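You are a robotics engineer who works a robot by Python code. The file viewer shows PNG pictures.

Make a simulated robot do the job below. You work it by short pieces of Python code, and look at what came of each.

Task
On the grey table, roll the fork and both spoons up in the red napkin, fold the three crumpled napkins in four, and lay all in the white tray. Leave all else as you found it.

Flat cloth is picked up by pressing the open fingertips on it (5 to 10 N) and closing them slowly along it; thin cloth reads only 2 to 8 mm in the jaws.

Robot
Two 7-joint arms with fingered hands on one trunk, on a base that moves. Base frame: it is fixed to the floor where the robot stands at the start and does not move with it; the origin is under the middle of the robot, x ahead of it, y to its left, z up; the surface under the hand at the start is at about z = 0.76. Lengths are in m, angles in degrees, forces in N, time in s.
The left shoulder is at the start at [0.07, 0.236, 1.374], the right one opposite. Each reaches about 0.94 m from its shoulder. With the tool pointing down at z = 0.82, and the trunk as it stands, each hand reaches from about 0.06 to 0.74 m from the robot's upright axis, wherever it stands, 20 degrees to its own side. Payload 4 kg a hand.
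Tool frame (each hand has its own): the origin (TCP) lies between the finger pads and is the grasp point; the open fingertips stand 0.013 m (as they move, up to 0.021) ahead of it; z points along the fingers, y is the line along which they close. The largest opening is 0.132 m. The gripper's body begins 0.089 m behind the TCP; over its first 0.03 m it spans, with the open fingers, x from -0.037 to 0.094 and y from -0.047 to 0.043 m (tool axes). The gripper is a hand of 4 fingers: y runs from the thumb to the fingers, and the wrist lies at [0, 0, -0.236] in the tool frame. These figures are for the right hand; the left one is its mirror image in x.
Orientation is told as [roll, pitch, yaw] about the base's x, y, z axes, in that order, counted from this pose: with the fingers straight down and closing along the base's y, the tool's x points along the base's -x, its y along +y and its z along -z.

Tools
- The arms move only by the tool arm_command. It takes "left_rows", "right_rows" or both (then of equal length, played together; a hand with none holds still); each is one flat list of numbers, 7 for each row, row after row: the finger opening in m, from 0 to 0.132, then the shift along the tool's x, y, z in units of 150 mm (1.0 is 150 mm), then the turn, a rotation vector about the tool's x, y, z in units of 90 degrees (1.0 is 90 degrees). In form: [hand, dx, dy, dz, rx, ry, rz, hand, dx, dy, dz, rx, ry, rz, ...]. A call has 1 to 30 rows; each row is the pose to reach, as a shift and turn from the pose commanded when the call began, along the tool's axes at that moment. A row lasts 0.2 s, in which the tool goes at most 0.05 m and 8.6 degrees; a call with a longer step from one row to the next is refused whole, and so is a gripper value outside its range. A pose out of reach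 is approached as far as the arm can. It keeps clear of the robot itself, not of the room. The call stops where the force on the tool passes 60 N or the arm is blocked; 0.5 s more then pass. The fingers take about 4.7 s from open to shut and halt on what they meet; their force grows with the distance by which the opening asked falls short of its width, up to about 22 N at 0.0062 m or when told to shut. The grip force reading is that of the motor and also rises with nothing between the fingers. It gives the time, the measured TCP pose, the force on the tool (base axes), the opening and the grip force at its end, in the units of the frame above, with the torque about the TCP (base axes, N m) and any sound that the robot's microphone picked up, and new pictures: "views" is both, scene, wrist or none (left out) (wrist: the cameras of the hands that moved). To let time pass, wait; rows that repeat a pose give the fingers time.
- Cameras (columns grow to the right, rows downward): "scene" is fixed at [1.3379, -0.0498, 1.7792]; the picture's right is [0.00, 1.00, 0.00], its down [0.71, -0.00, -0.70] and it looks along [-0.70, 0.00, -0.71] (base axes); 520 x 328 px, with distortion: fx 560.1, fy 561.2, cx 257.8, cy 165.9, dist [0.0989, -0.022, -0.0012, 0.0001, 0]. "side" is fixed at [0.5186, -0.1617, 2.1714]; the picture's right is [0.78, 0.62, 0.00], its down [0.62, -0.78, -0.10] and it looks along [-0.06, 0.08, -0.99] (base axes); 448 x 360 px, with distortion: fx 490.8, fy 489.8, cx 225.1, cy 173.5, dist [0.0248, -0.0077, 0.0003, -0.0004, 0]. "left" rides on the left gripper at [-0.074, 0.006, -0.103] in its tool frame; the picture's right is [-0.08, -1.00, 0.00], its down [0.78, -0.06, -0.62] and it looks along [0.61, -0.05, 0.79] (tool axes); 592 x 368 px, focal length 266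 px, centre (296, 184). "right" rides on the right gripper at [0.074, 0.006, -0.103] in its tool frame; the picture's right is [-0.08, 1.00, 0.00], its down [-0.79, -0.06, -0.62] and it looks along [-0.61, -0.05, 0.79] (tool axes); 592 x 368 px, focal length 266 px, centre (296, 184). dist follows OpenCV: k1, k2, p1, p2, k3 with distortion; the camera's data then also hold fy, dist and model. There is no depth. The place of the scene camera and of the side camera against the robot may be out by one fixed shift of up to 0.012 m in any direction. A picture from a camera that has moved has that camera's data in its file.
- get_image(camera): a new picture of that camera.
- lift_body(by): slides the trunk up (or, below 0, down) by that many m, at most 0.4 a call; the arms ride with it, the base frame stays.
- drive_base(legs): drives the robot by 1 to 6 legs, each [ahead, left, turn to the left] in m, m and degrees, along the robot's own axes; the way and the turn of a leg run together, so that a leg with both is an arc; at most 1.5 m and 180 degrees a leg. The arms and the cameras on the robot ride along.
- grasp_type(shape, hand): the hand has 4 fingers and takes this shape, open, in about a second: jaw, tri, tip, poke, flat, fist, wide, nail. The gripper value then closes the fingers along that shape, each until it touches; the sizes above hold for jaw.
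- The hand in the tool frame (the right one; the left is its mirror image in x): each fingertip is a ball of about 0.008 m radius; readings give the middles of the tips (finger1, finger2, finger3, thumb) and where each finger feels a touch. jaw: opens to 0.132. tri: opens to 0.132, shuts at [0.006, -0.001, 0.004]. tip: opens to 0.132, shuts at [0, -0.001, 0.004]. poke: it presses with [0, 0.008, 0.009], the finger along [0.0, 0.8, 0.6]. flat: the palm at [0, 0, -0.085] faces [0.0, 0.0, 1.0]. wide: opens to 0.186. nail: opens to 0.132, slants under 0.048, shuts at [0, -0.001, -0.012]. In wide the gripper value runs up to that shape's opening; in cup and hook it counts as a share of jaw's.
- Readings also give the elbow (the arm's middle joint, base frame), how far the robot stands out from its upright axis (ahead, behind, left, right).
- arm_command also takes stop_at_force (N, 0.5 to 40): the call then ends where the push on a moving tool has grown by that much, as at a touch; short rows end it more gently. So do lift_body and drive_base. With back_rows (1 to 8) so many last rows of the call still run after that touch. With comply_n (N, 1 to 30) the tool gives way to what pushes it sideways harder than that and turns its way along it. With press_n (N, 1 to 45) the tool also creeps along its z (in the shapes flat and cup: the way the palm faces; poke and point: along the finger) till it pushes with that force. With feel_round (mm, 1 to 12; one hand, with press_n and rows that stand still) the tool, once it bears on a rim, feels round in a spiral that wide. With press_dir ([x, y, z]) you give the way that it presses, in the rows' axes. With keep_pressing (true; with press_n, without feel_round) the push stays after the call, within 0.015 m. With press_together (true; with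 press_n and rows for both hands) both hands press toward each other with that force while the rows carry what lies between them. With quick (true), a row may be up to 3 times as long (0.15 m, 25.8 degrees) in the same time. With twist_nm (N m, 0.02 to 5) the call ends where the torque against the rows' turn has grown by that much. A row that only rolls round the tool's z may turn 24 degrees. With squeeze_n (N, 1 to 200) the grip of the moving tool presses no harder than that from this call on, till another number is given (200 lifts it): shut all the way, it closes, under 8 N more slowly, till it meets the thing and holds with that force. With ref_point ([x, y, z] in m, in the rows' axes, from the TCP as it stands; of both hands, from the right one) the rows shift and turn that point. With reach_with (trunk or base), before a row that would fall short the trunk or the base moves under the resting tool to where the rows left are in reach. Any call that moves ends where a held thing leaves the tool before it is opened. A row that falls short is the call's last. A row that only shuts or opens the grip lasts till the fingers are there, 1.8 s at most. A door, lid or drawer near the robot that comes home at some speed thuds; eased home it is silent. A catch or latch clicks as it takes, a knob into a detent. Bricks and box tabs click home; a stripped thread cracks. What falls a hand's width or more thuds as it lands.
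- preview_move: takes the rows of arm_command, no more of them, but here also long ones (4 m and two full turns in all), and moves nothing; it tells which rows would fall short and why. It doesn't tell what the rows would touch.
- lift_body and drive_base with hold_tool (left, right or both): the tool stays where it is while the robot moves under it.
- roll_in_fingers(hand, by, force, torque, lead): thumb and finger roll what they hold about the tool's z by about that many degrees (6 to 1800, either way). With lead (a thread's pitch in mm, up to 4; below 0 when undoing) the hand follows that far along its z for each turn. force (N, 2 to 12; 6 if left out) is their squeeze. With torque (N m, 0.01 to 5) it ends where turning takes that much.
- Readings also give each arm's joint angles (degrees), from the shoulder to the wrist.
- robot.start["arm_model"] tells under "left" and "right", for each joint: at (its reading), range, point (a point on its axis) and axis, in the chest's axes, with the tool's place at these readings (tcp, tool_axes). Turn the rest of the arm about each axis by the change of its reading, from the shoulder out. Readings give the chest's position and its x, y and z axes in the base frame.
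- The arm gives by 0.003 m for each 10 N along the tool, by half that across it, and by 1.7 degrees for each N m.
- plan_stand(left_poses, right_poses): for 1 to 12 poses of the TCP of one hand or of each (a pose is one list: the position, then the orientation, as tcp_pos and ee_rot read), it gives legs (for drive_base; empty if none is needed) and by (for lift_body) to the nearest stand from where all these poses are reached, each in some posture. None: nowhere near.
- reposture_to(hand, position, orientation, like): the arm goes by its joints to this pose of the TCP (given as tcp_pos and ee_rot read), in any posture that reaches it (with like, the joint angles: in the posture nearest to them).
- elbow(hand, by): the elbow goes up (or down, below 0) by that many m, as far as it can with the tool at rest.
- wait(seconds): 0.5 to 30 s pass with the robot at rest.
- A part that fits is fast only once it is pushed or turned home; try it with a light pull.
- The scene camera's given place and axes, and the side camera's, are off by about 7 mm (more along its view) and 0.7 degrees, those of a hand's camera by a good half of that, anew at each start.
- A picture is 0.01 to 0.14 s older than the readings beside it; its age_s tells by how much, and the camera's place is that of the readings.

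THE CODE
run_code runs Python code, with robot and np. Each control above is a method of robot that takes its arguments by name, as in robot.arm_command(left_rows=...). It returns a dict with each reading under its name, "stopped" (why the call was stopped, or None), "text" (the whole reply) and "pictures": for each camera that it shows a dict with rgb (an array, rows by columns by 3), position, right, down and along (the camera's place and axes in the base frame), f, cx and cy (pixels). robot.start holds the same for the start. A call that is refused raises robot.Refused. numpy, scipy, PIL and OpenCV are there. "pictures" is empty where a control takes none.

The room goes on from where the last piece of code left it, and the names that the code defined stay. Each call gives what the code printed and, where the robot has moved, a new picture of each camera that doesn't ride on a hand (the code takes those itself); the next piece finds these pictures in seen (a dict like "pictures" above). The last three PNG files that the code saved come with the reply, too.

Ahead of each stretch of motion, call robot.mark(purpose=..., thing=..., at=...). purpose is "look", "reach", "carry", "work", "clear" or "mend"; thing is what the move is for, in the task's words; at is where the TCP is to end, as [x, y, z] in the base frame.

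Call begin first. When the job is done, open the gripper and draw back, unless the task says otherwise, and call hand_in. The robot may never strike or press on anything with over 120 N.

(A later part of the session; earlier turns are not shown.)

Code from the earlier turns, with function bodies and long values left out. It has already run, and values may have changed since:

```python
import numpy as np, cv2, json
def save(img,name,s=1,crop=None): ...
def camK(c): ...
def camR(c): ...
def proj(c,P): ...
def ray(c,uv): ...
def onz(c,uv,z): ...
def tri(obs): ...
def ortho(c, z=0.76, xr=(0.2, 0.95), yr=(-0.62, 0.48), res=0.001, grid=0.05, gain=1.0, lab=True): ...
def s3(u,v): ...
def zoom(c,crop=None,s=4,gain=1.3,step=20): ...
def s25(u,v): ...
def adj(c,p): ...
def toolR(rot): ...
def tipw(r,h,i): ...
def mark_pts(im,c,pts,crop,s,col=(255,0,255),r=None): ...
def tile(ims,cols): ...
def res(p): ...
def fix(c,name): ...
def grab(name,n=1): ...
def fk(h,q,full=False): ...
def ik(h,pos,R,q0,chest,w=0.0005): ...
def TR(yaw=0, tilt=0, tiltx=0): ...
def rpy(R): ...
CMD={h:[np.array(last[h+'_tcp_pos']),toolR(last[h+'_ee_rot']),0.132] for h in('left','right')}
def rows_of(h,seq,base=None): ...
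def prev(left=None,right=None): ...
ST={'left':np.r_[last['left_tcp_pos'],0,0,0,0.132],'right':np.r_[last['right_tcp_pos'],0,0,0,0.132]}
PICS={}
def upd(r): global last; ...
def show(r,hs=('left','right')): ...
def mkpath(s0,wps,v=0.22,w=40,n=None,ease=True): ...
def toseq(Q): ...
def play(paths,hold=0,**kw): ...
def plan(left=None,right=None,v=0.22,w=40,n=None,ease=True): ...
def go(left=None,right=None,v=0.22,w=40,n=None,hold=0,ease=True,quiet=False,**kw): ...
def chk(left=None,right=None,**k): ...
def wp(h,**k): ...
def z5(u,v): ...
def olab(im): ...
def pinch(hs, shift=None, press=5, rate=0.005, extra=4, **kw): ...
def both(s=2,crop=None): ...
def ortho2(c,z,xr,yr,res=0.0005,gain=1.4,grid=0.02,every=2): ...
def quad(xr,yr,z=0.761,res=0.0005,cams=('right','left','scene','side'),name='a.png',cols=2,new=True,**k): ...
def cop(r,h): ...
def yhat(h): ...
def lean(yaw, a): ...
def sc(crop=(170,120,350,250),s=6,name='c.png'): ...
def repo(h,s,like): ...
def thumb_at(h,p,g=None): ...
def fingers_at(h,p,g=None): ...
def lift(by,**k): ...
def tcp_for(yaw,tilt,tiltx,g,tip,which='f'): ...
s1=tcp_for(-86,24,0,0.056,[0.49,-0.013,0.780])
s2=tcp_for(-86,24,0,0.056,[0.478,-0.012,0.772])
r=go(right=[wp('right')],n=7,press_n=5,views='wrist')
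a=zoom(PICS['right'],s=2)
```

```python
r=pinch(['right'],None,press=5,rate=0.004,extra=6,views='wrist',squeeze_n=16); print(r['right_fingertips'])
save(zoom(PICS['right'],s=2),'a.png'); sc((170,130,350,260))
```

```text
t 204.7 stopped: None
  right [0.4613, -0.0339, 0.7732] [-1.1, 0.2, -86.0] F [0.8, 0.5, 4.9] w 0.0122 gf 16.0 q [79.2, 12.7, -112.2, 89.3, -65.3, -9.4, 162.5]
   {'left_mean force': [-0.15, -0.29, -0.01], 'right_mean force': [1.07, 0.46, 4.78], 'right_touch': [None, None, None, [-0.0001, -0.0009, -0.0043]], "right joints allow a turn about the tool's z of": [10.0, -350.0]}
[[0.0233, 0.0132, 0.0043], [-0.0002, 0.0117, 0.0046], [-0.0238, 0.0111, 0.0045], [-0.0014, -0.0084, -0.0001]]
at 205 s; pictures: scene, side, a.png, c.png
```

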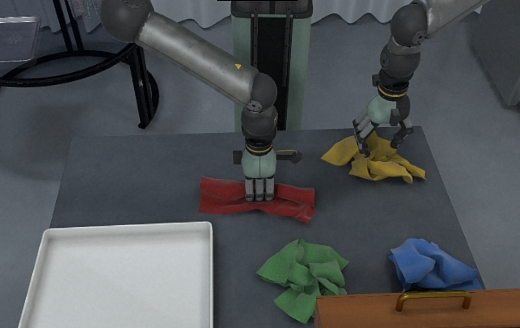

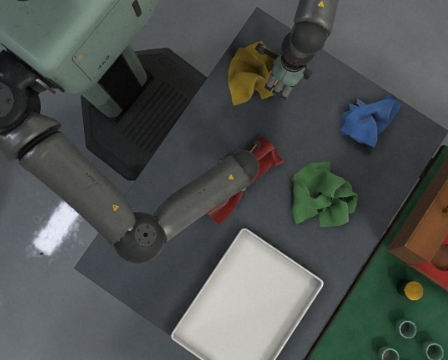

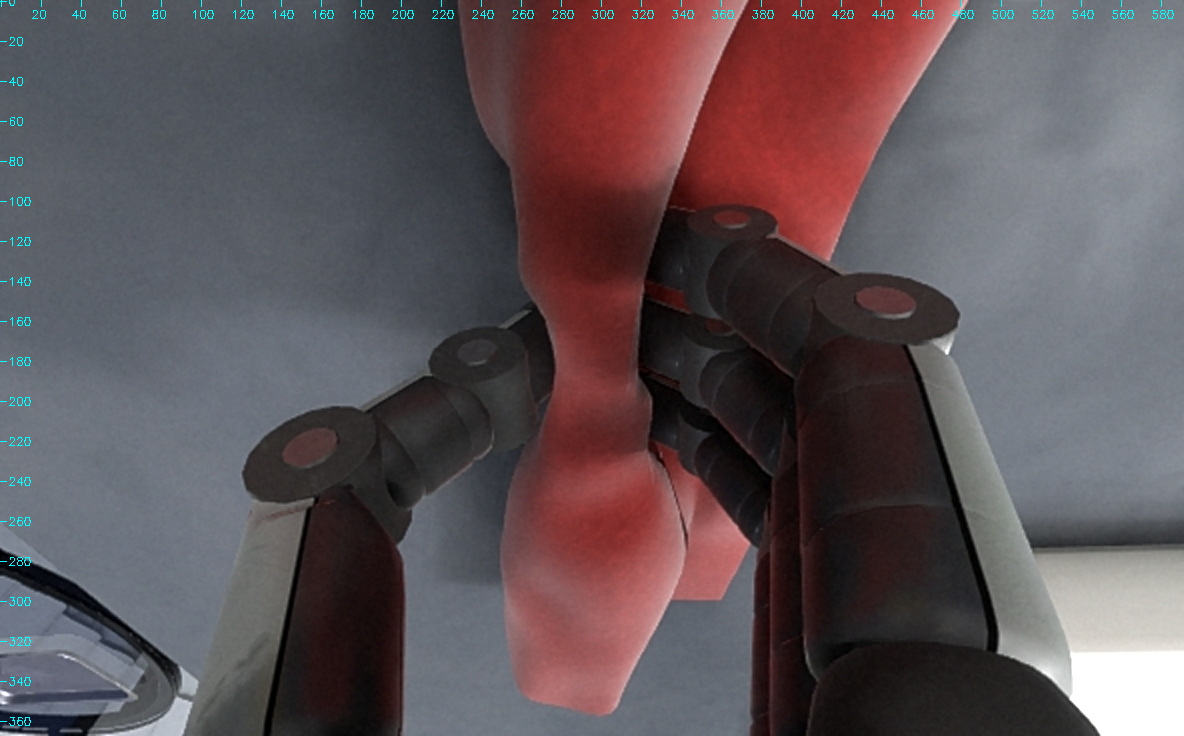

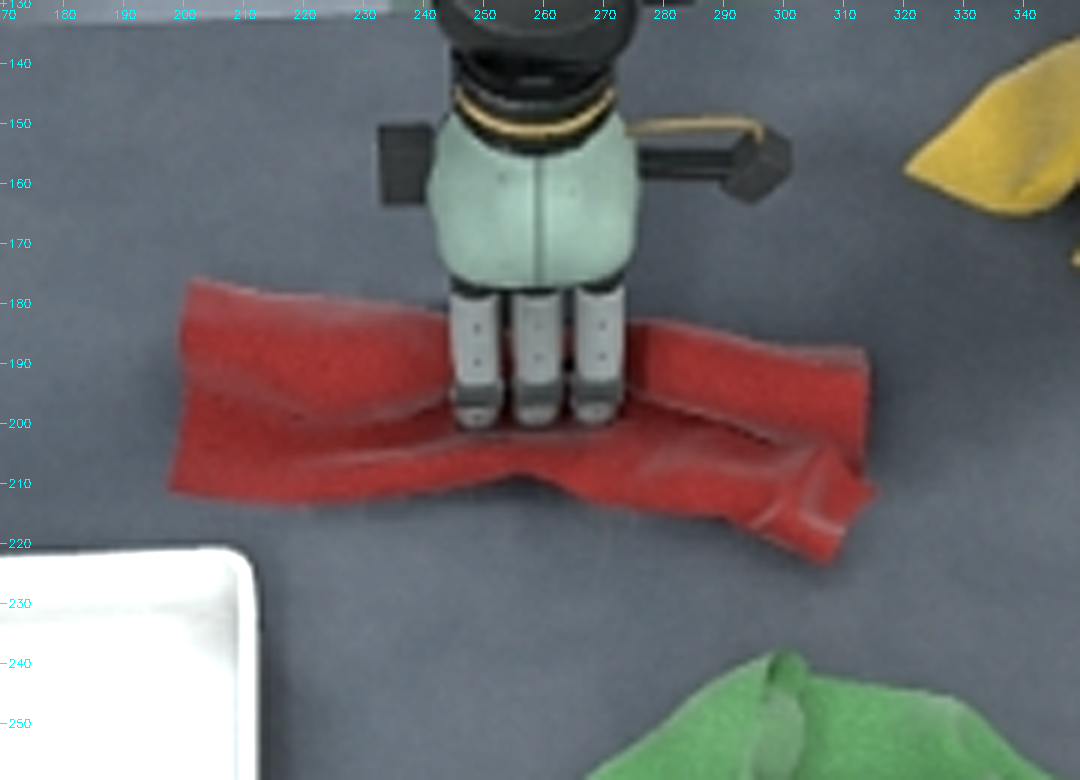

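```python
robot.mark(purpose='carry',thing='red napkin roll',at=[0.80,-0.293,0.785])
ST['right'][:3]=CMD['right'][0]
r=go(right=[wp('right',z=0.80),wp('right',z=0.865,dx=0.025,dy=-0.02)],v=0.05,hold=2,views='wrist')
PICS['left']=grab('left'); both(); sc((170,110,350,240))
```

```text
t 207.8 stopped: None
  right [0.4866, -0.0535, 0.8638] [-1.3, -0.3, -86.0] F [0.3, 0.6, -1.1] w 0.0098 gf 15.9 q [88.2, 17.1, -107.0, 95.3, -73.2, -2.3, 164.0]
   {'left_mean force': [-0.04, -0.33, 0.07], 'right_mean force': [0.21, 0.41, -0.82], 'right_touch': [None, None, None, [-0.0005, 0.0006, -0.0012]], "right joints allow a turn about the tool's z of": [10.0, -350.0]}
at 208 s; pictures: scene, side, a.png, c.png
```

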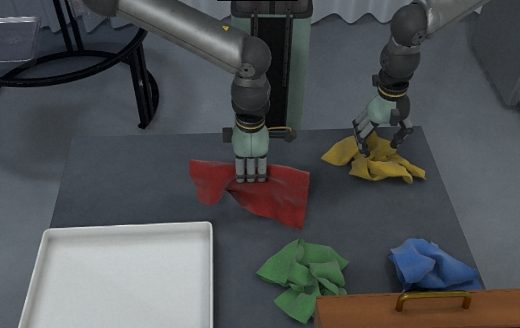

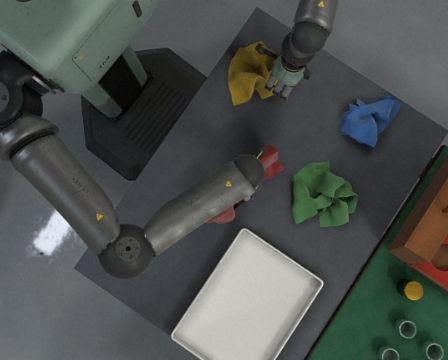

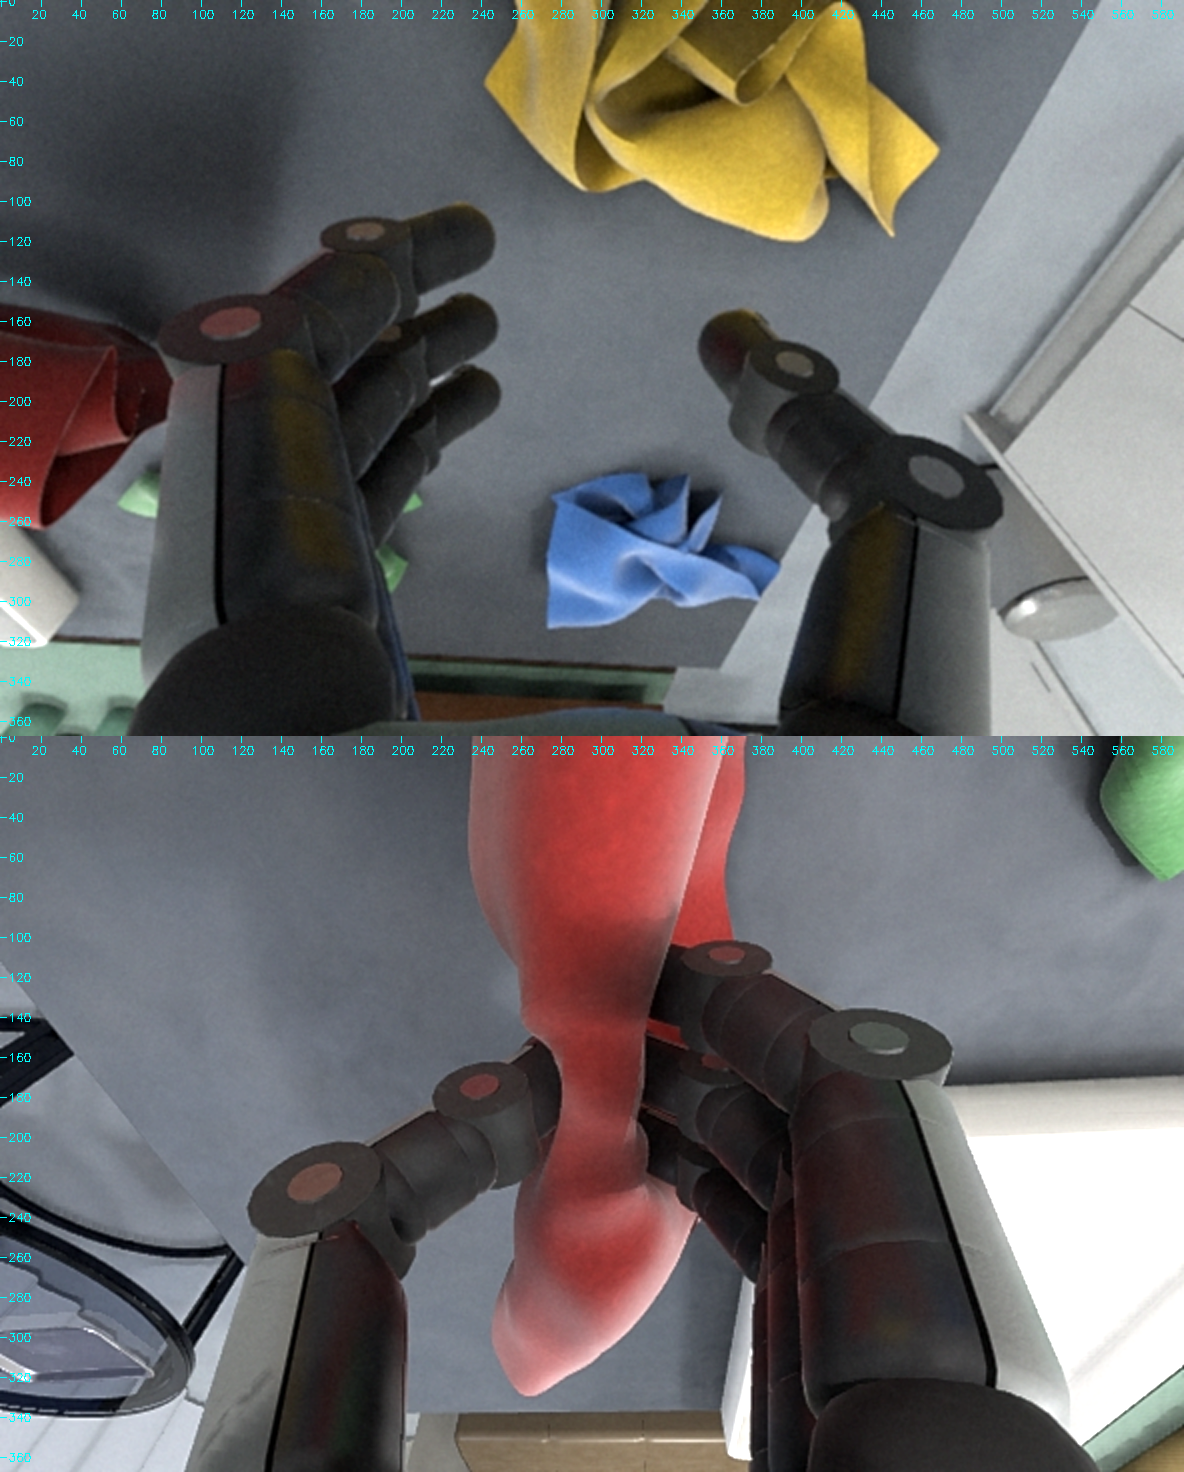

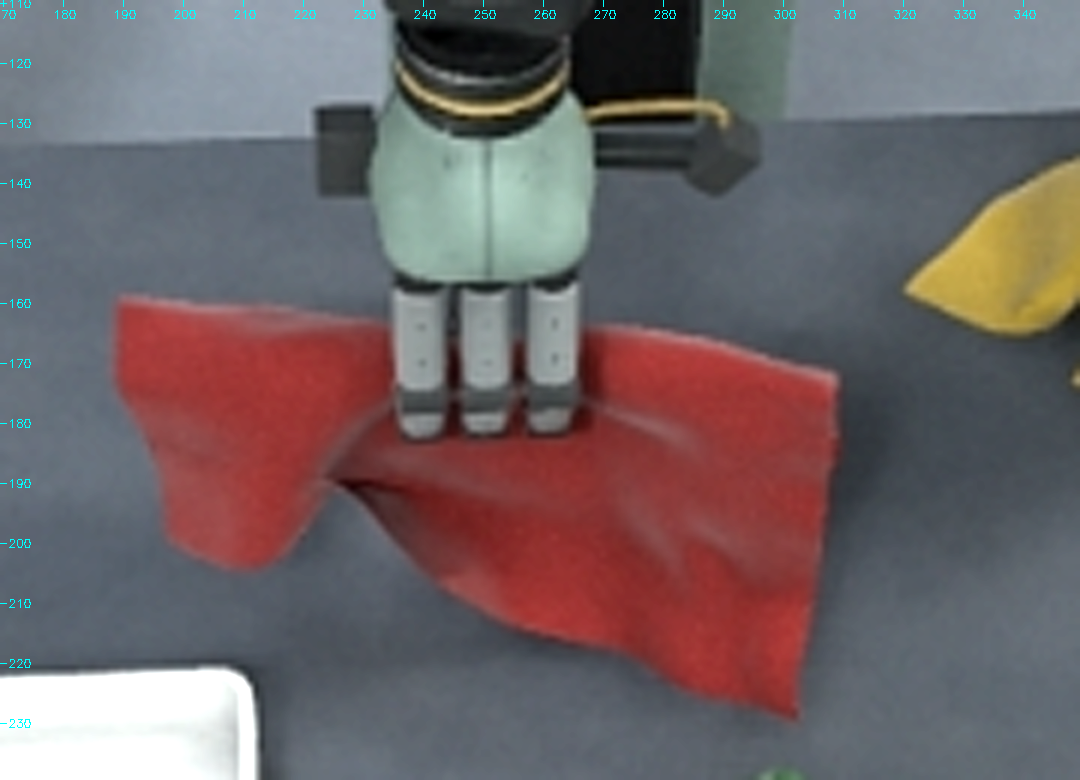

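```python
Rw=[[0.52,-0.10,0.915,-85,-3,0,0],[0.62,-0.25,0.925,-83,-8,0,0],[0.68,-0.297,0.915,-82,-12,0,0]]
chk(None,Rw+[[0.74,-0.295,0.85,-82,-20,0,0],[0.80,-0.293,0.84,-82,-28,0,0],[0.80,-0.293,0.785,-82,-32,0,0]])
r=go(right=Rw,v=0.12,hold=2,views='wrist')
save(zoom(PICS['right'],s=2),'a.png'); sc((20,170,230,328),5); PICS['side']=grab('side',3); save(zoom(PICS['side'],(160,200,340,360),6,1.0,10),'b.png')
```

```text
15 rows: ['every row is in reach']
t 212.4 stopped: None
  right [0.6791, -0.2973, 0.9133] [12.1, -1.3, -82.3] F [-0.5, 0.2, -0.8] w 0.0096 gf 15.9 q [95.8, 36.8, -113.4, 73.3, -62.0, 2.7, 120.4]
   {'left_mean force': [-0.15, -0.43, 0.1], 'right_mean force': [-0.24, 0.35, -0.94], 'right_touch': [None, None, None, [-0.0016, -0.0003, -0.0009]], "right joints allow a turn about the tool's z of": [60.0, -310.0]}
at 214 s; pictures: scene, side, a.png, c.png, b.png
```

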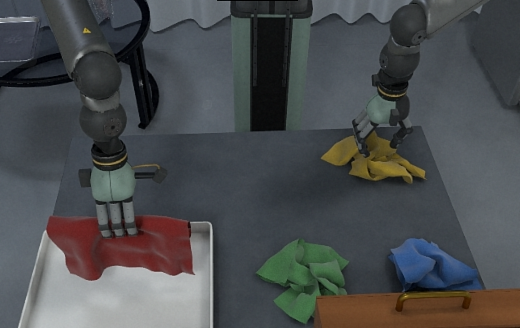

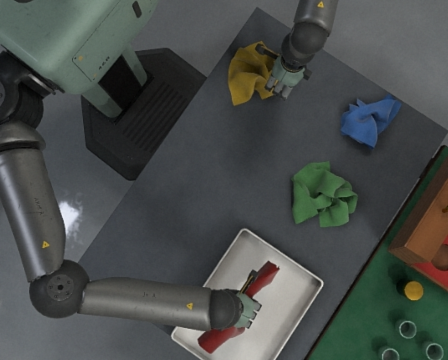

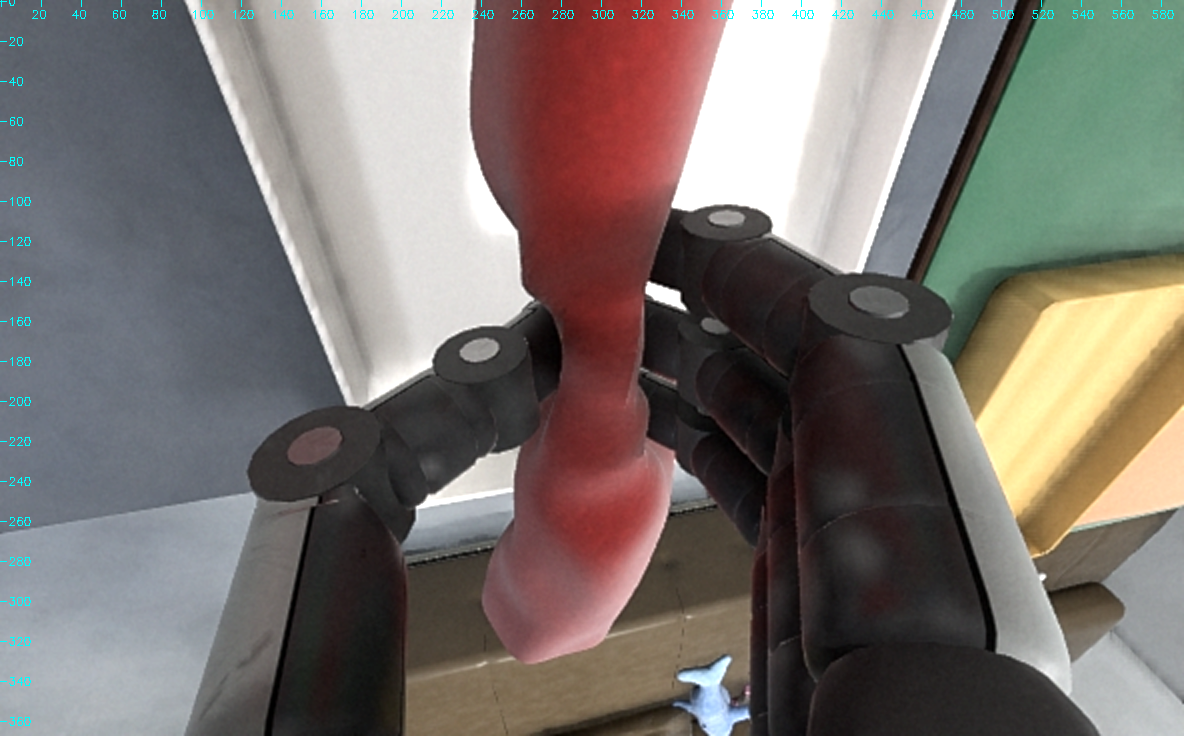

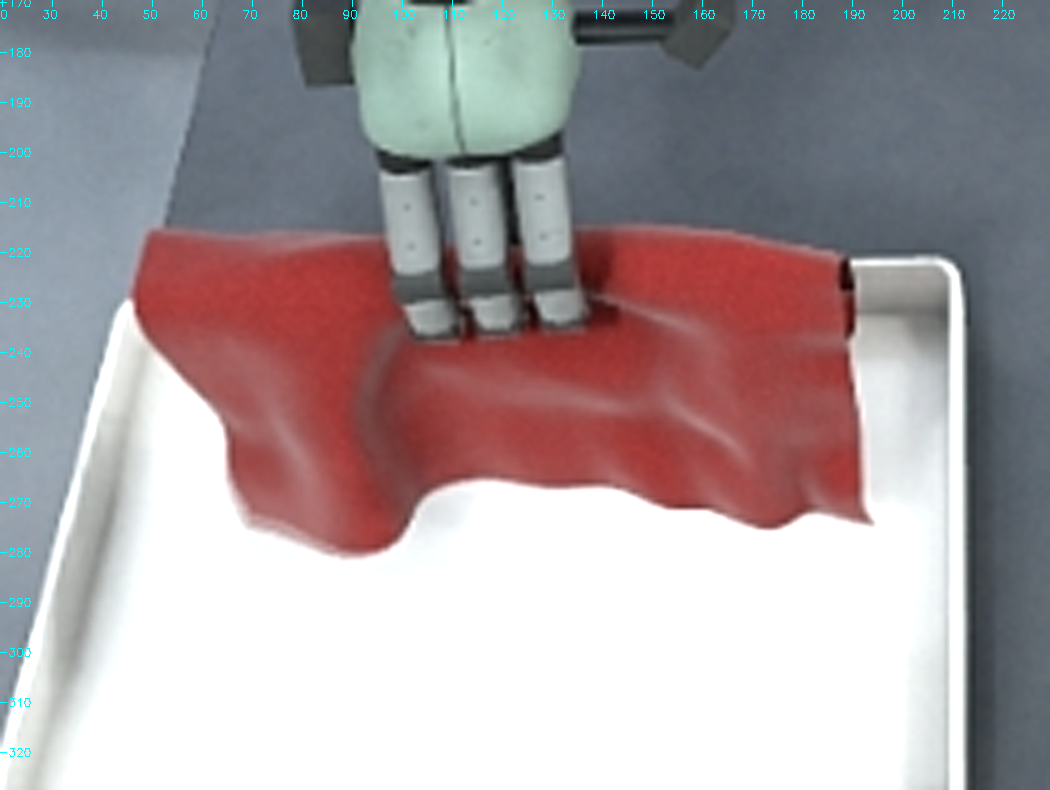

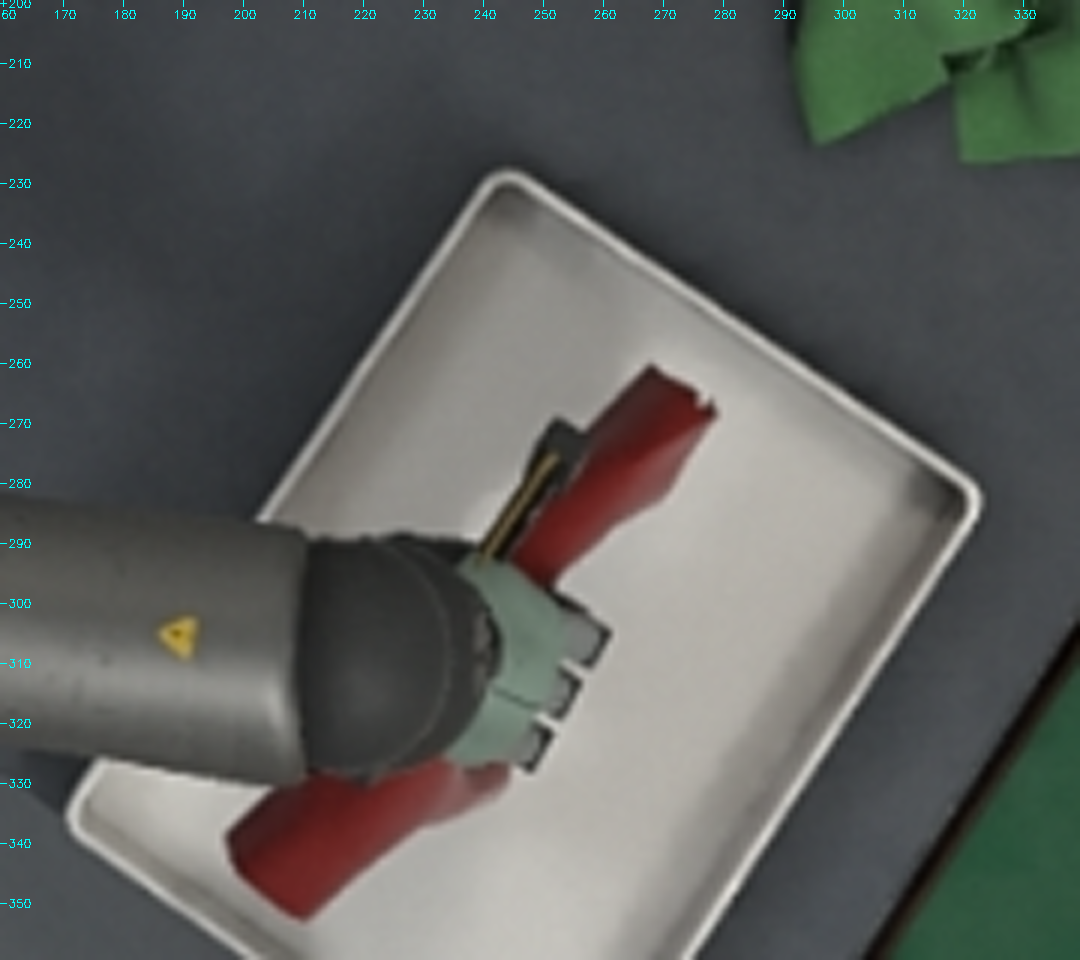

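```python
def onx(c,uv,x):
    D=ray(c,uv); t=(x-c['position'][0])/D[:,0]; return c['position']+D*t[:,None]
e=onz(PICS['side'],[(272.5,264.5),(203.5,346)],0.915); print(e.round(3),np.degrees(np.arctan2(*(e[0]-e[1])[[1,0]])))
print(onx(PICS['scene'],[(120,266),(150,270),(194,274),(69,274),(50,215),(188,222)],0.68).round(3))
print(tri([(PICS['scene'],(90,280)),(PICS['side'],(243,328))]))
```

```text
[[ 0.682 -0.172  0.915]
 [ 0.667 -0.435  0.915]] 86.86950687927175
[[ 0.68  -0.322  0.786]
 [ 0.68  -0.262  0.772]
 [ 0.68  -0.171  0.757]
 [ 0.68  -0.432  0.757]
 [ 0.68  -0.422  0.951]
 [ 0.68  -0.171  0.933]]
(array([ 0.73418884, -0.35932837,  0.81960872]), [0.004893229755276141, 0.004893229755276112])
at 214 s; pictures: none, as the robot has not moved
```

```python
robot.mark(purpose='carry',thing='red napkin roll',at=[0.625,-0.312,0.795])
Rw=[[0.61,-0.308,0.937,-79,-6,0,0],[0.545,-0.313,0.925,-76,0,0,0],[0.545,-0.313,0.872,-76,3,0,0],[0.585,-0.312,0.855,-76,6,0,0],[0.618,-0.311,0.835,-76,8,0,0],[0.625,-0.311,0.812,-76,10,0,0]]
chk(None,Rw+[[0.627,-0.311,0.79,-76,12,0,0]])
r=go(right=Rw,v=0.08,hold=1,views='wrist')
def look(scrop,dcrop,ss=5,ds=5,name='c.png'):
    PICS['scene']=grab('scene',3); PICS['side']=grab('side',3)
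    a=zoom(PICS['scene'],scrop,ss,1.3,10); b=zoom(PICS['side'],dcrop,ds,1.3,10)
    H=max(a.shape[0],b.shape[0]); o=np.zeros((H,a.shape[1]+b.shape[1],3),np.uint8); o[:a.shape[0],:a.shape[1]]=a; o[:b.shape[0],a.shape[1]:]=b
    save(o,name)
save(zoom(PICS['right'],s=2,gain=1.1),'a.png'); look((30,170,220,300),(160,210,290,350),4.5,5)
```

```text
10 rows: ['every row is in reach']
t 219.1 stopped: None
  right [0.6249, -0.3121, 0.8127] [-9.8, 2.2, -76.2] F [0.5, 0.7, -0.5] w 0.0096 gf 16.0 q [83.7, 18.3, -124.3, 38.3, -70.9, 27.5, 99.7]
   {'right_touch': [None, None, None, [-0.0016, -0.0005, -0.0005]], "right joints allow a turn about the tool's z of": [90.0, -290.0]}
at 219 s; pictures: scene, side, a.png, c.png
```

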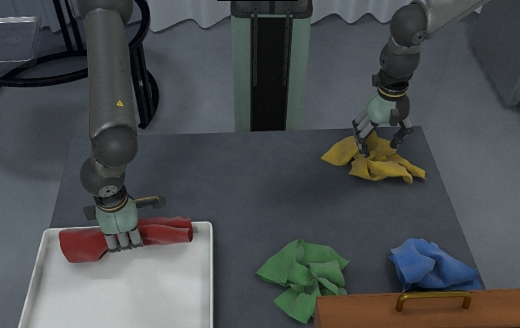

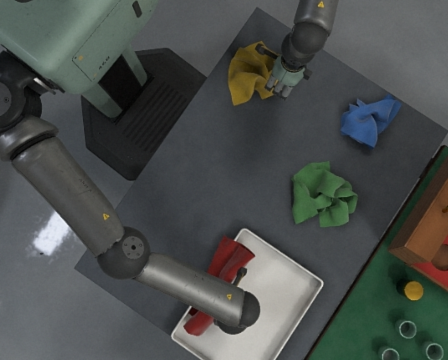

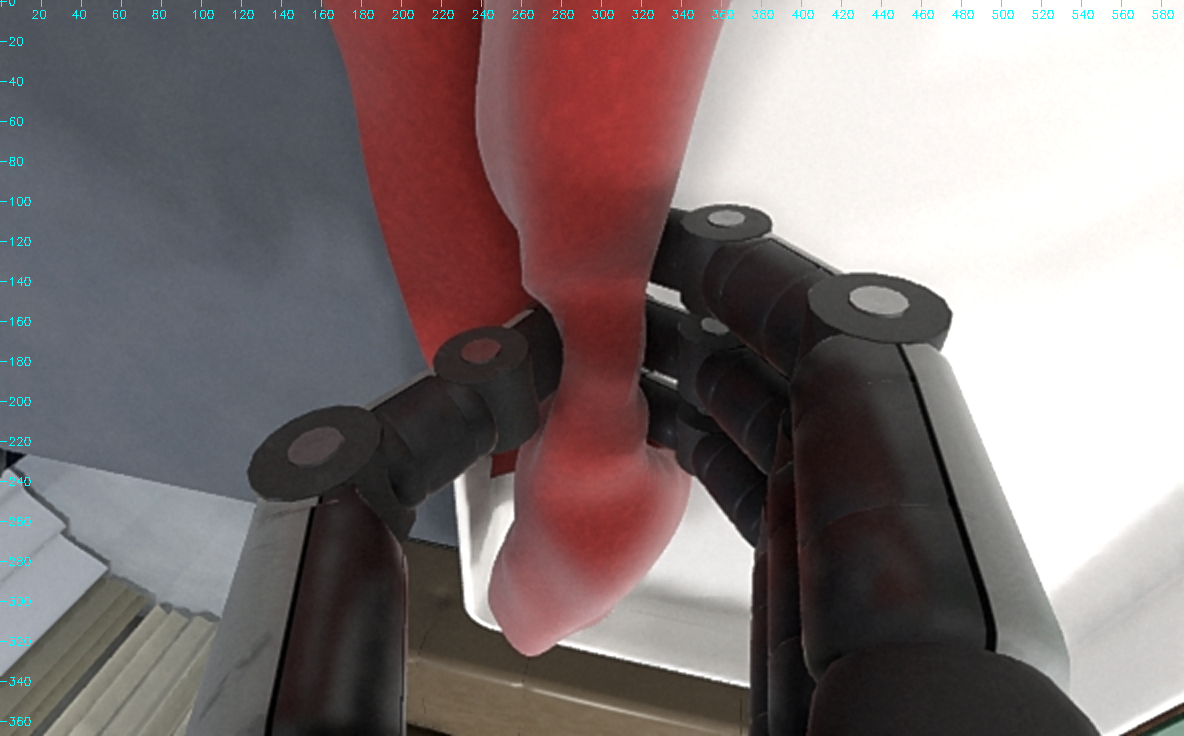

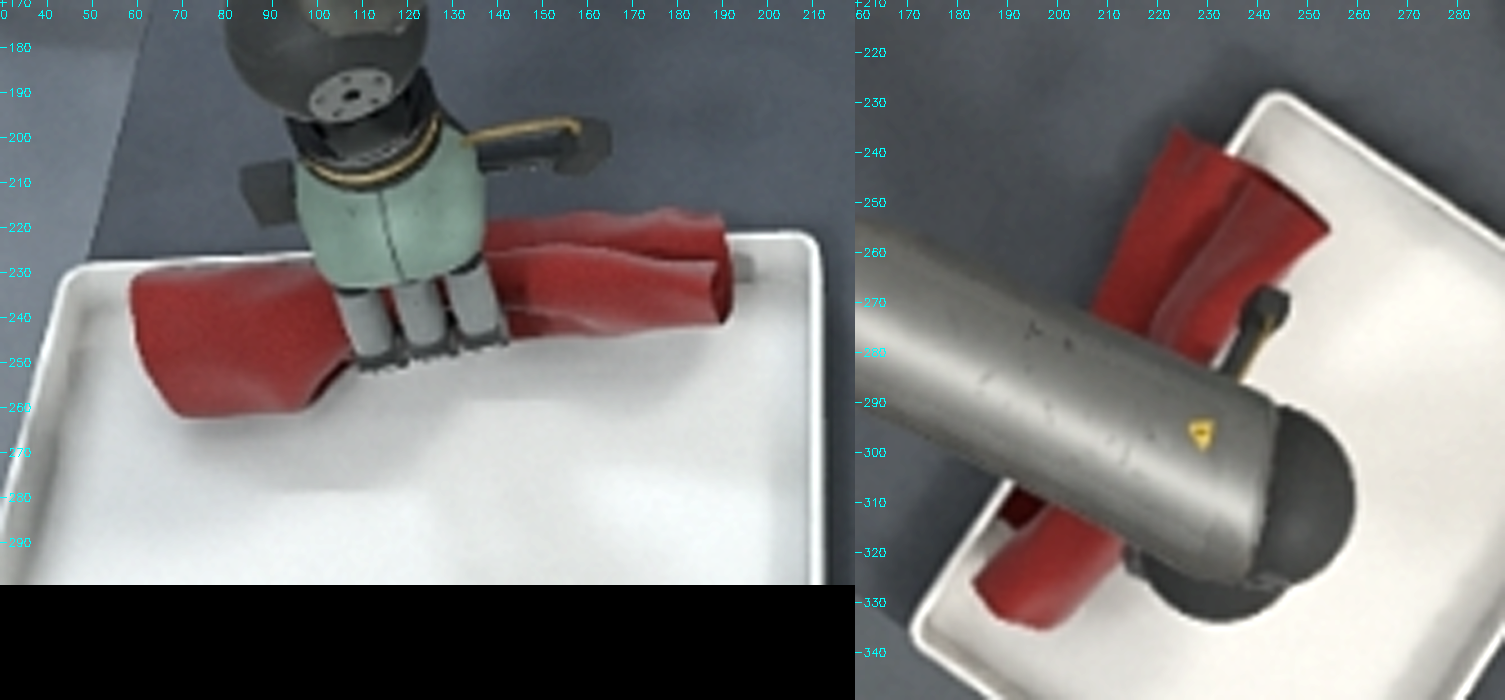

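```python
r=go(right=[wp('right',z=0.793,x=0.626,tilt=11)],v=0.025,stop_at_force=3.5,views='wrist'); a=zoom(PICS['right'],s=1.6,gain=1.1)
robot.mark(purpose='clear',thing='red napkin roll',at=[0.63,-0.311,0.85])
g0=0.01; Q=np.tile(ST['right'],(8,1)); u=np.arange(1,9)/8
Q[:,6]=g0+u*0.034; Q[:,0]+=u*0.012; Q[:,1]+=u*0.003
r=play({'right':Q},hold=2,views='wrist'); show(r,['right'])
save(np.vstack([a,zoom(PICS['right'],s=1.6,gain=1.1)]),'a.png'); look((30,170,220,300),(160,210,290,350),4.5,5)
```

```text
t 221.3 stopped: None
  right [0.6271, -0.3102, 0.7928] [-10.9, 2.9, -76.2] F [0.4, 0.5, -0.7] w 0.0096 gf 15.9 q [79.7, 11.6, -132.0, 26.1, -69.2, 37.5, 97.1]
   {'right_touch': [None, None, None, [0.0002, -0.0001, -0.0013]], "right joints allow a turn about the tool's z of": [80.0, -280.0]}
t 223.4 stopped: None
  right [0.6389, -0.3076, 0.7921] [-10.7, 2.4, -76.2] F [0.4, 0.6, 0.1] w 0.0424 gf 0.1 q [78.7, 7.5, -142.6, 21.0, -64.2, 47.3, 101.3]
   {'left_mean force': [-0.14, -0.39, 0.15], 'right_mean force': [0.33, 0.59, 0.25], "right joints allow a turn about the tool's z of": [70.0, -280.0]}
at 224 s; pictures: scene, side, a.png, c.png
```

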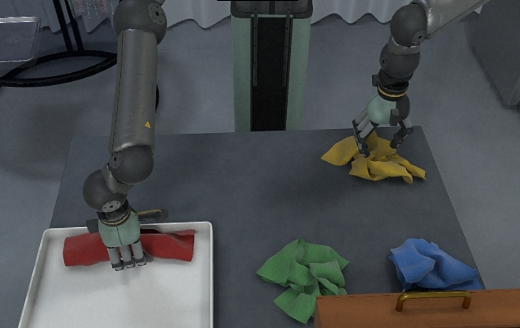

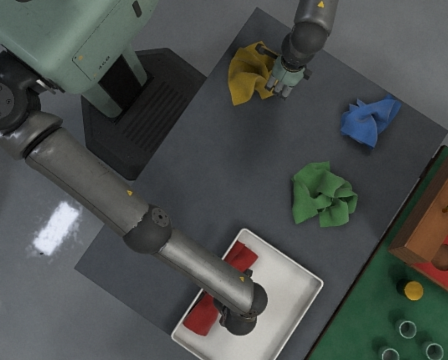

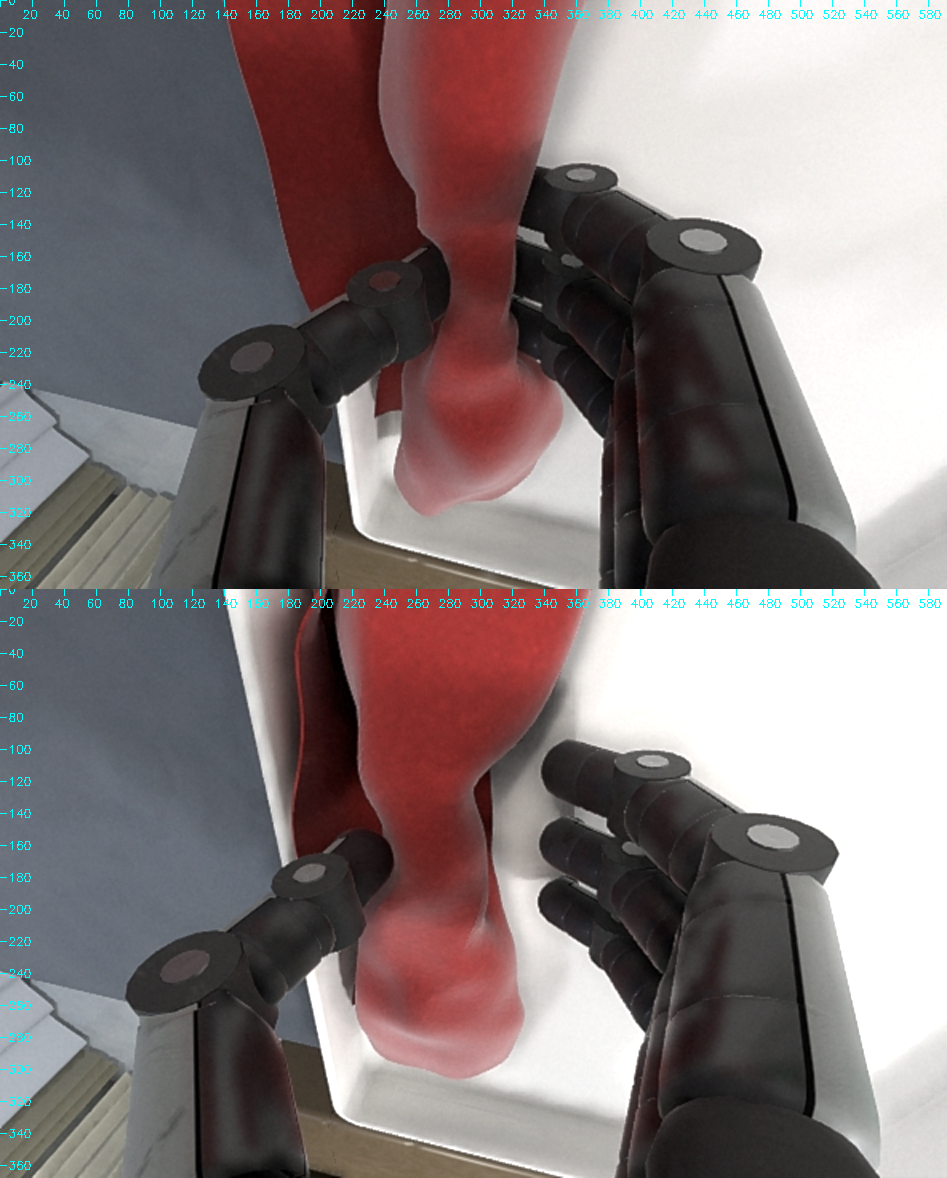

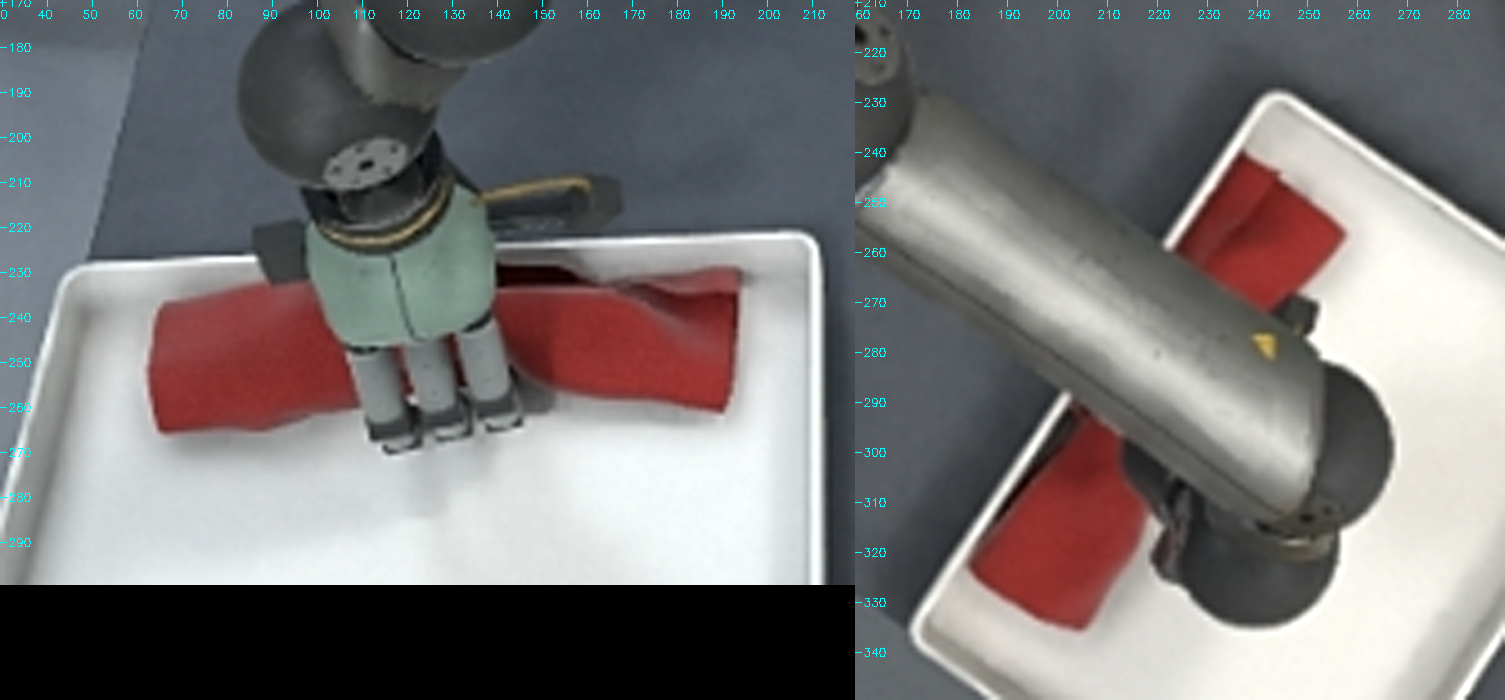

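```python
r=go(right=[wp('right',z=0.83,dx=0.002,tilt=8,g=0.045),[0.59,-0.25,0.90,-80,0,0,0.045]],v=0.1,views='wrist')
save(zoom(PICS['right'],s=2.4,gain=1.2),'a.png'); look((30,190,220,300),(160,210,290,350),4.5,5)
save(tile([ortho2(PICS[n],0.785,(0.55,0.70),(-0.50,-0.13),0.0004,gain=1.2) for n in('right','scene','side')],1),'b.png')
```

```text
t 226.9 stopped: None
  right [0.5888, -0.2503, 0.9] [0.2, 0.0, -80.0] F [0.0, 0.2, 0.2] w 0.0429 gf 0.1 q [96.4, 35.6, -113.4, 84.0, -70.8, 6.9, 128.6]
   {"right joints allow a turn about the tool's z of": [50.0, -310.0]}
at 227 s; pictures: scene, side, a.png, c.png, b.png
```

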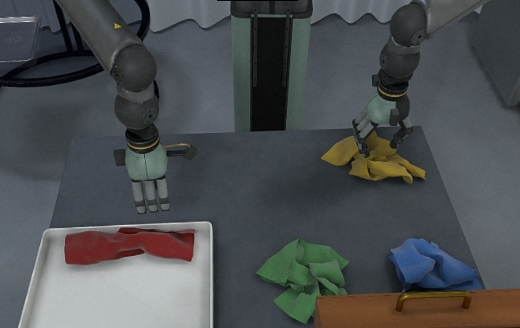

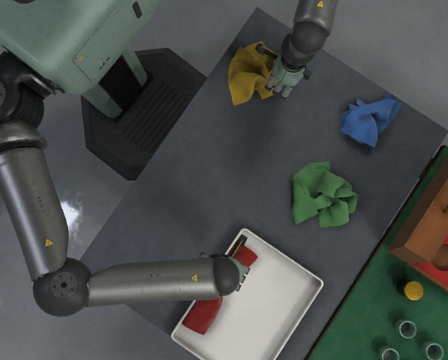

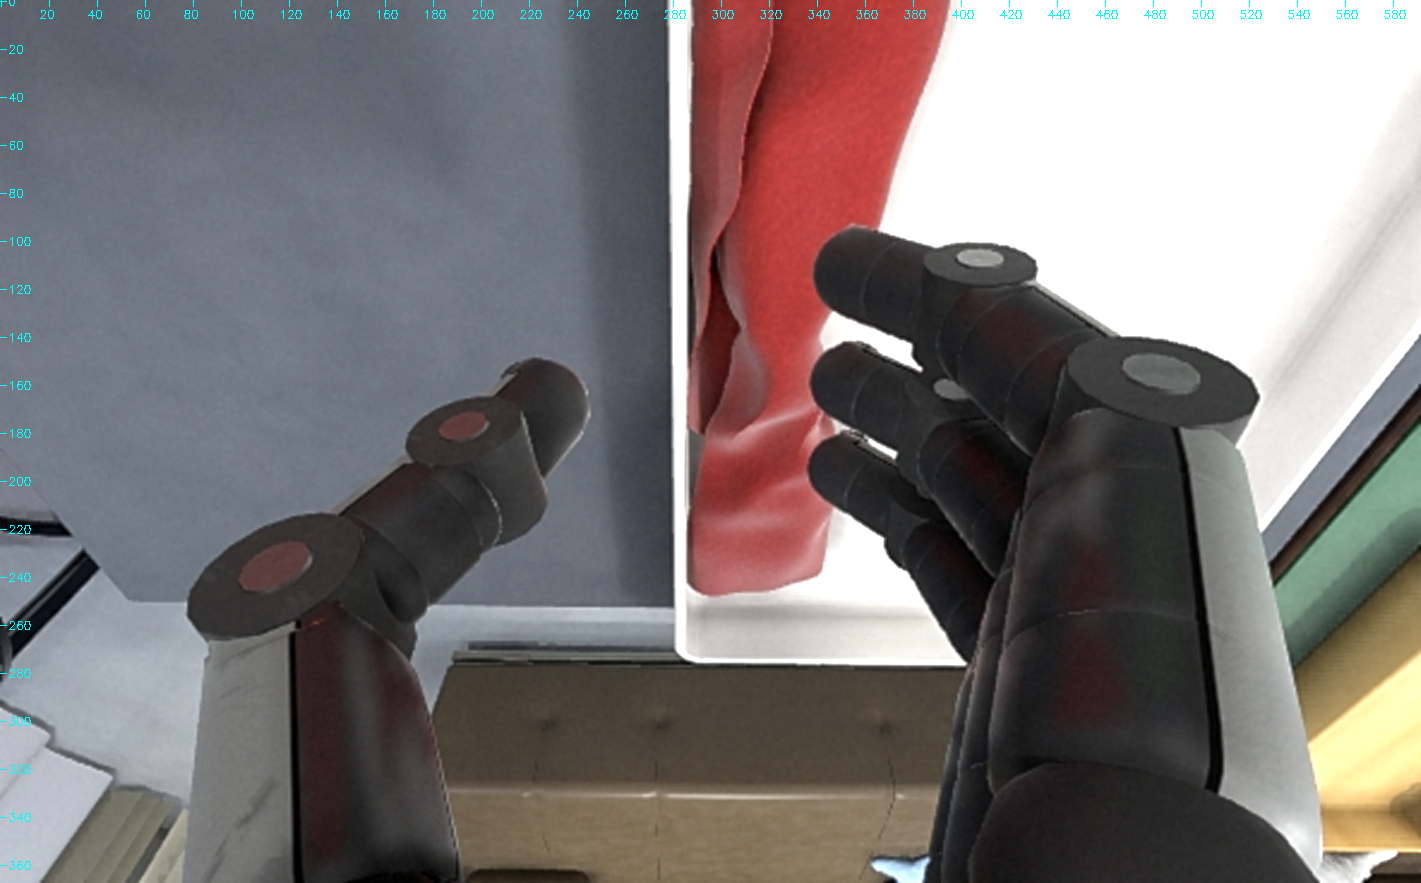

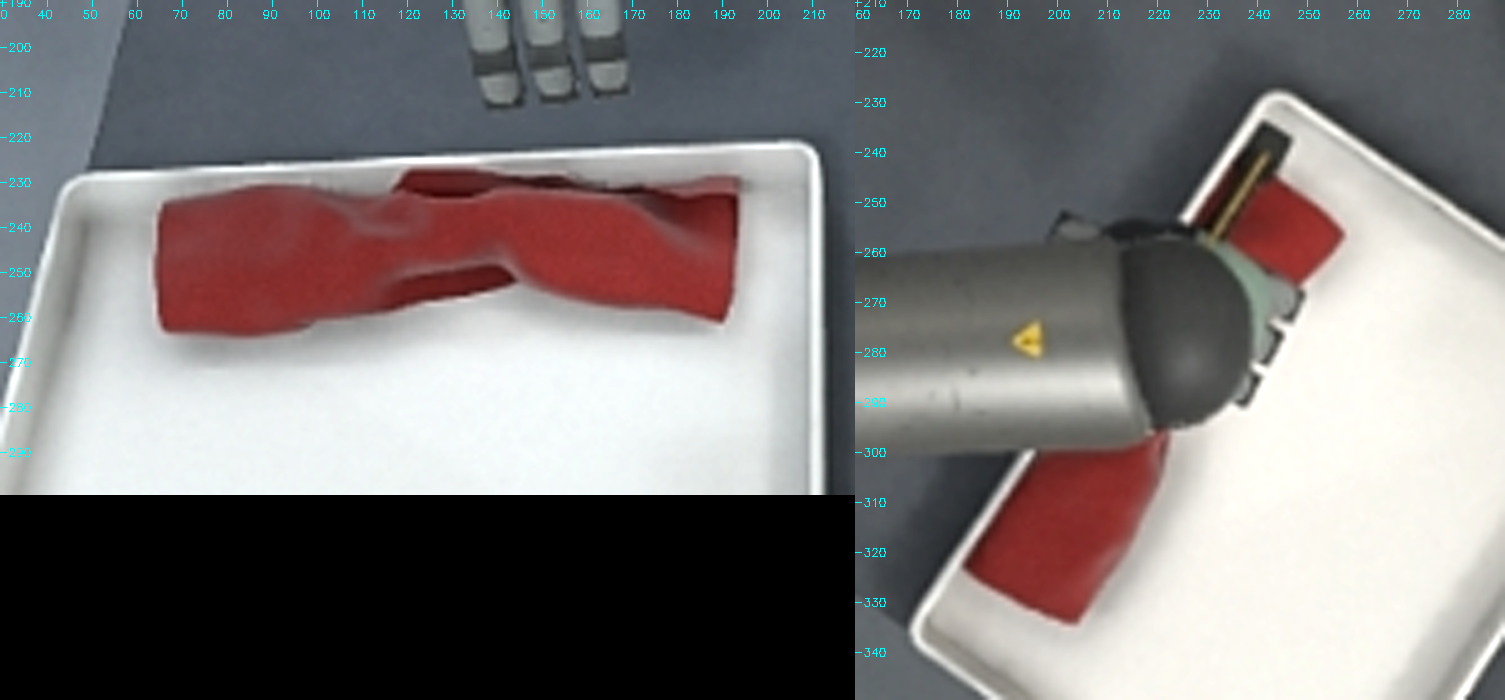

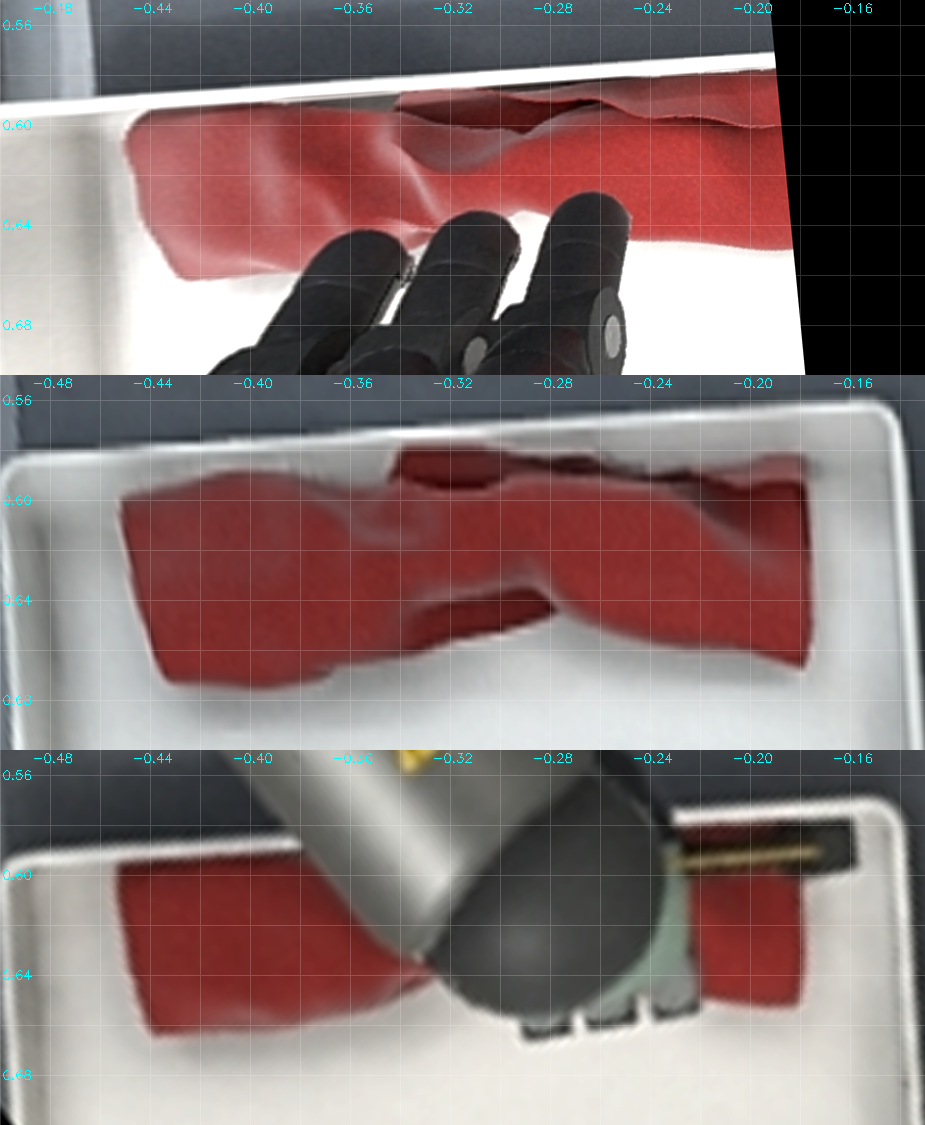

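```python
print(ST)
S=grab('scene',4); D=grab('side',4)
save(zoom(S,(0,0,520,328),2.5),'a.png')
save(zoom(D,(0,0,448,360),2.5),'b.png')
```

```text
{'left': array([ 4.187e-01,  2.393e-01,  8.911e-01, -1.750e+02,  0.000e+00,
        0.000e+00,  5.000e-02]), 'right': array([ 5.90000000e-01, -2.50000000e-01,  9.00000000e-01, -8.00000000e+01,
       -5.34294831e-16,  0.00000000e+00,  4.50000000e-02])}
at 227 s; pictures: a.png, b.png
```

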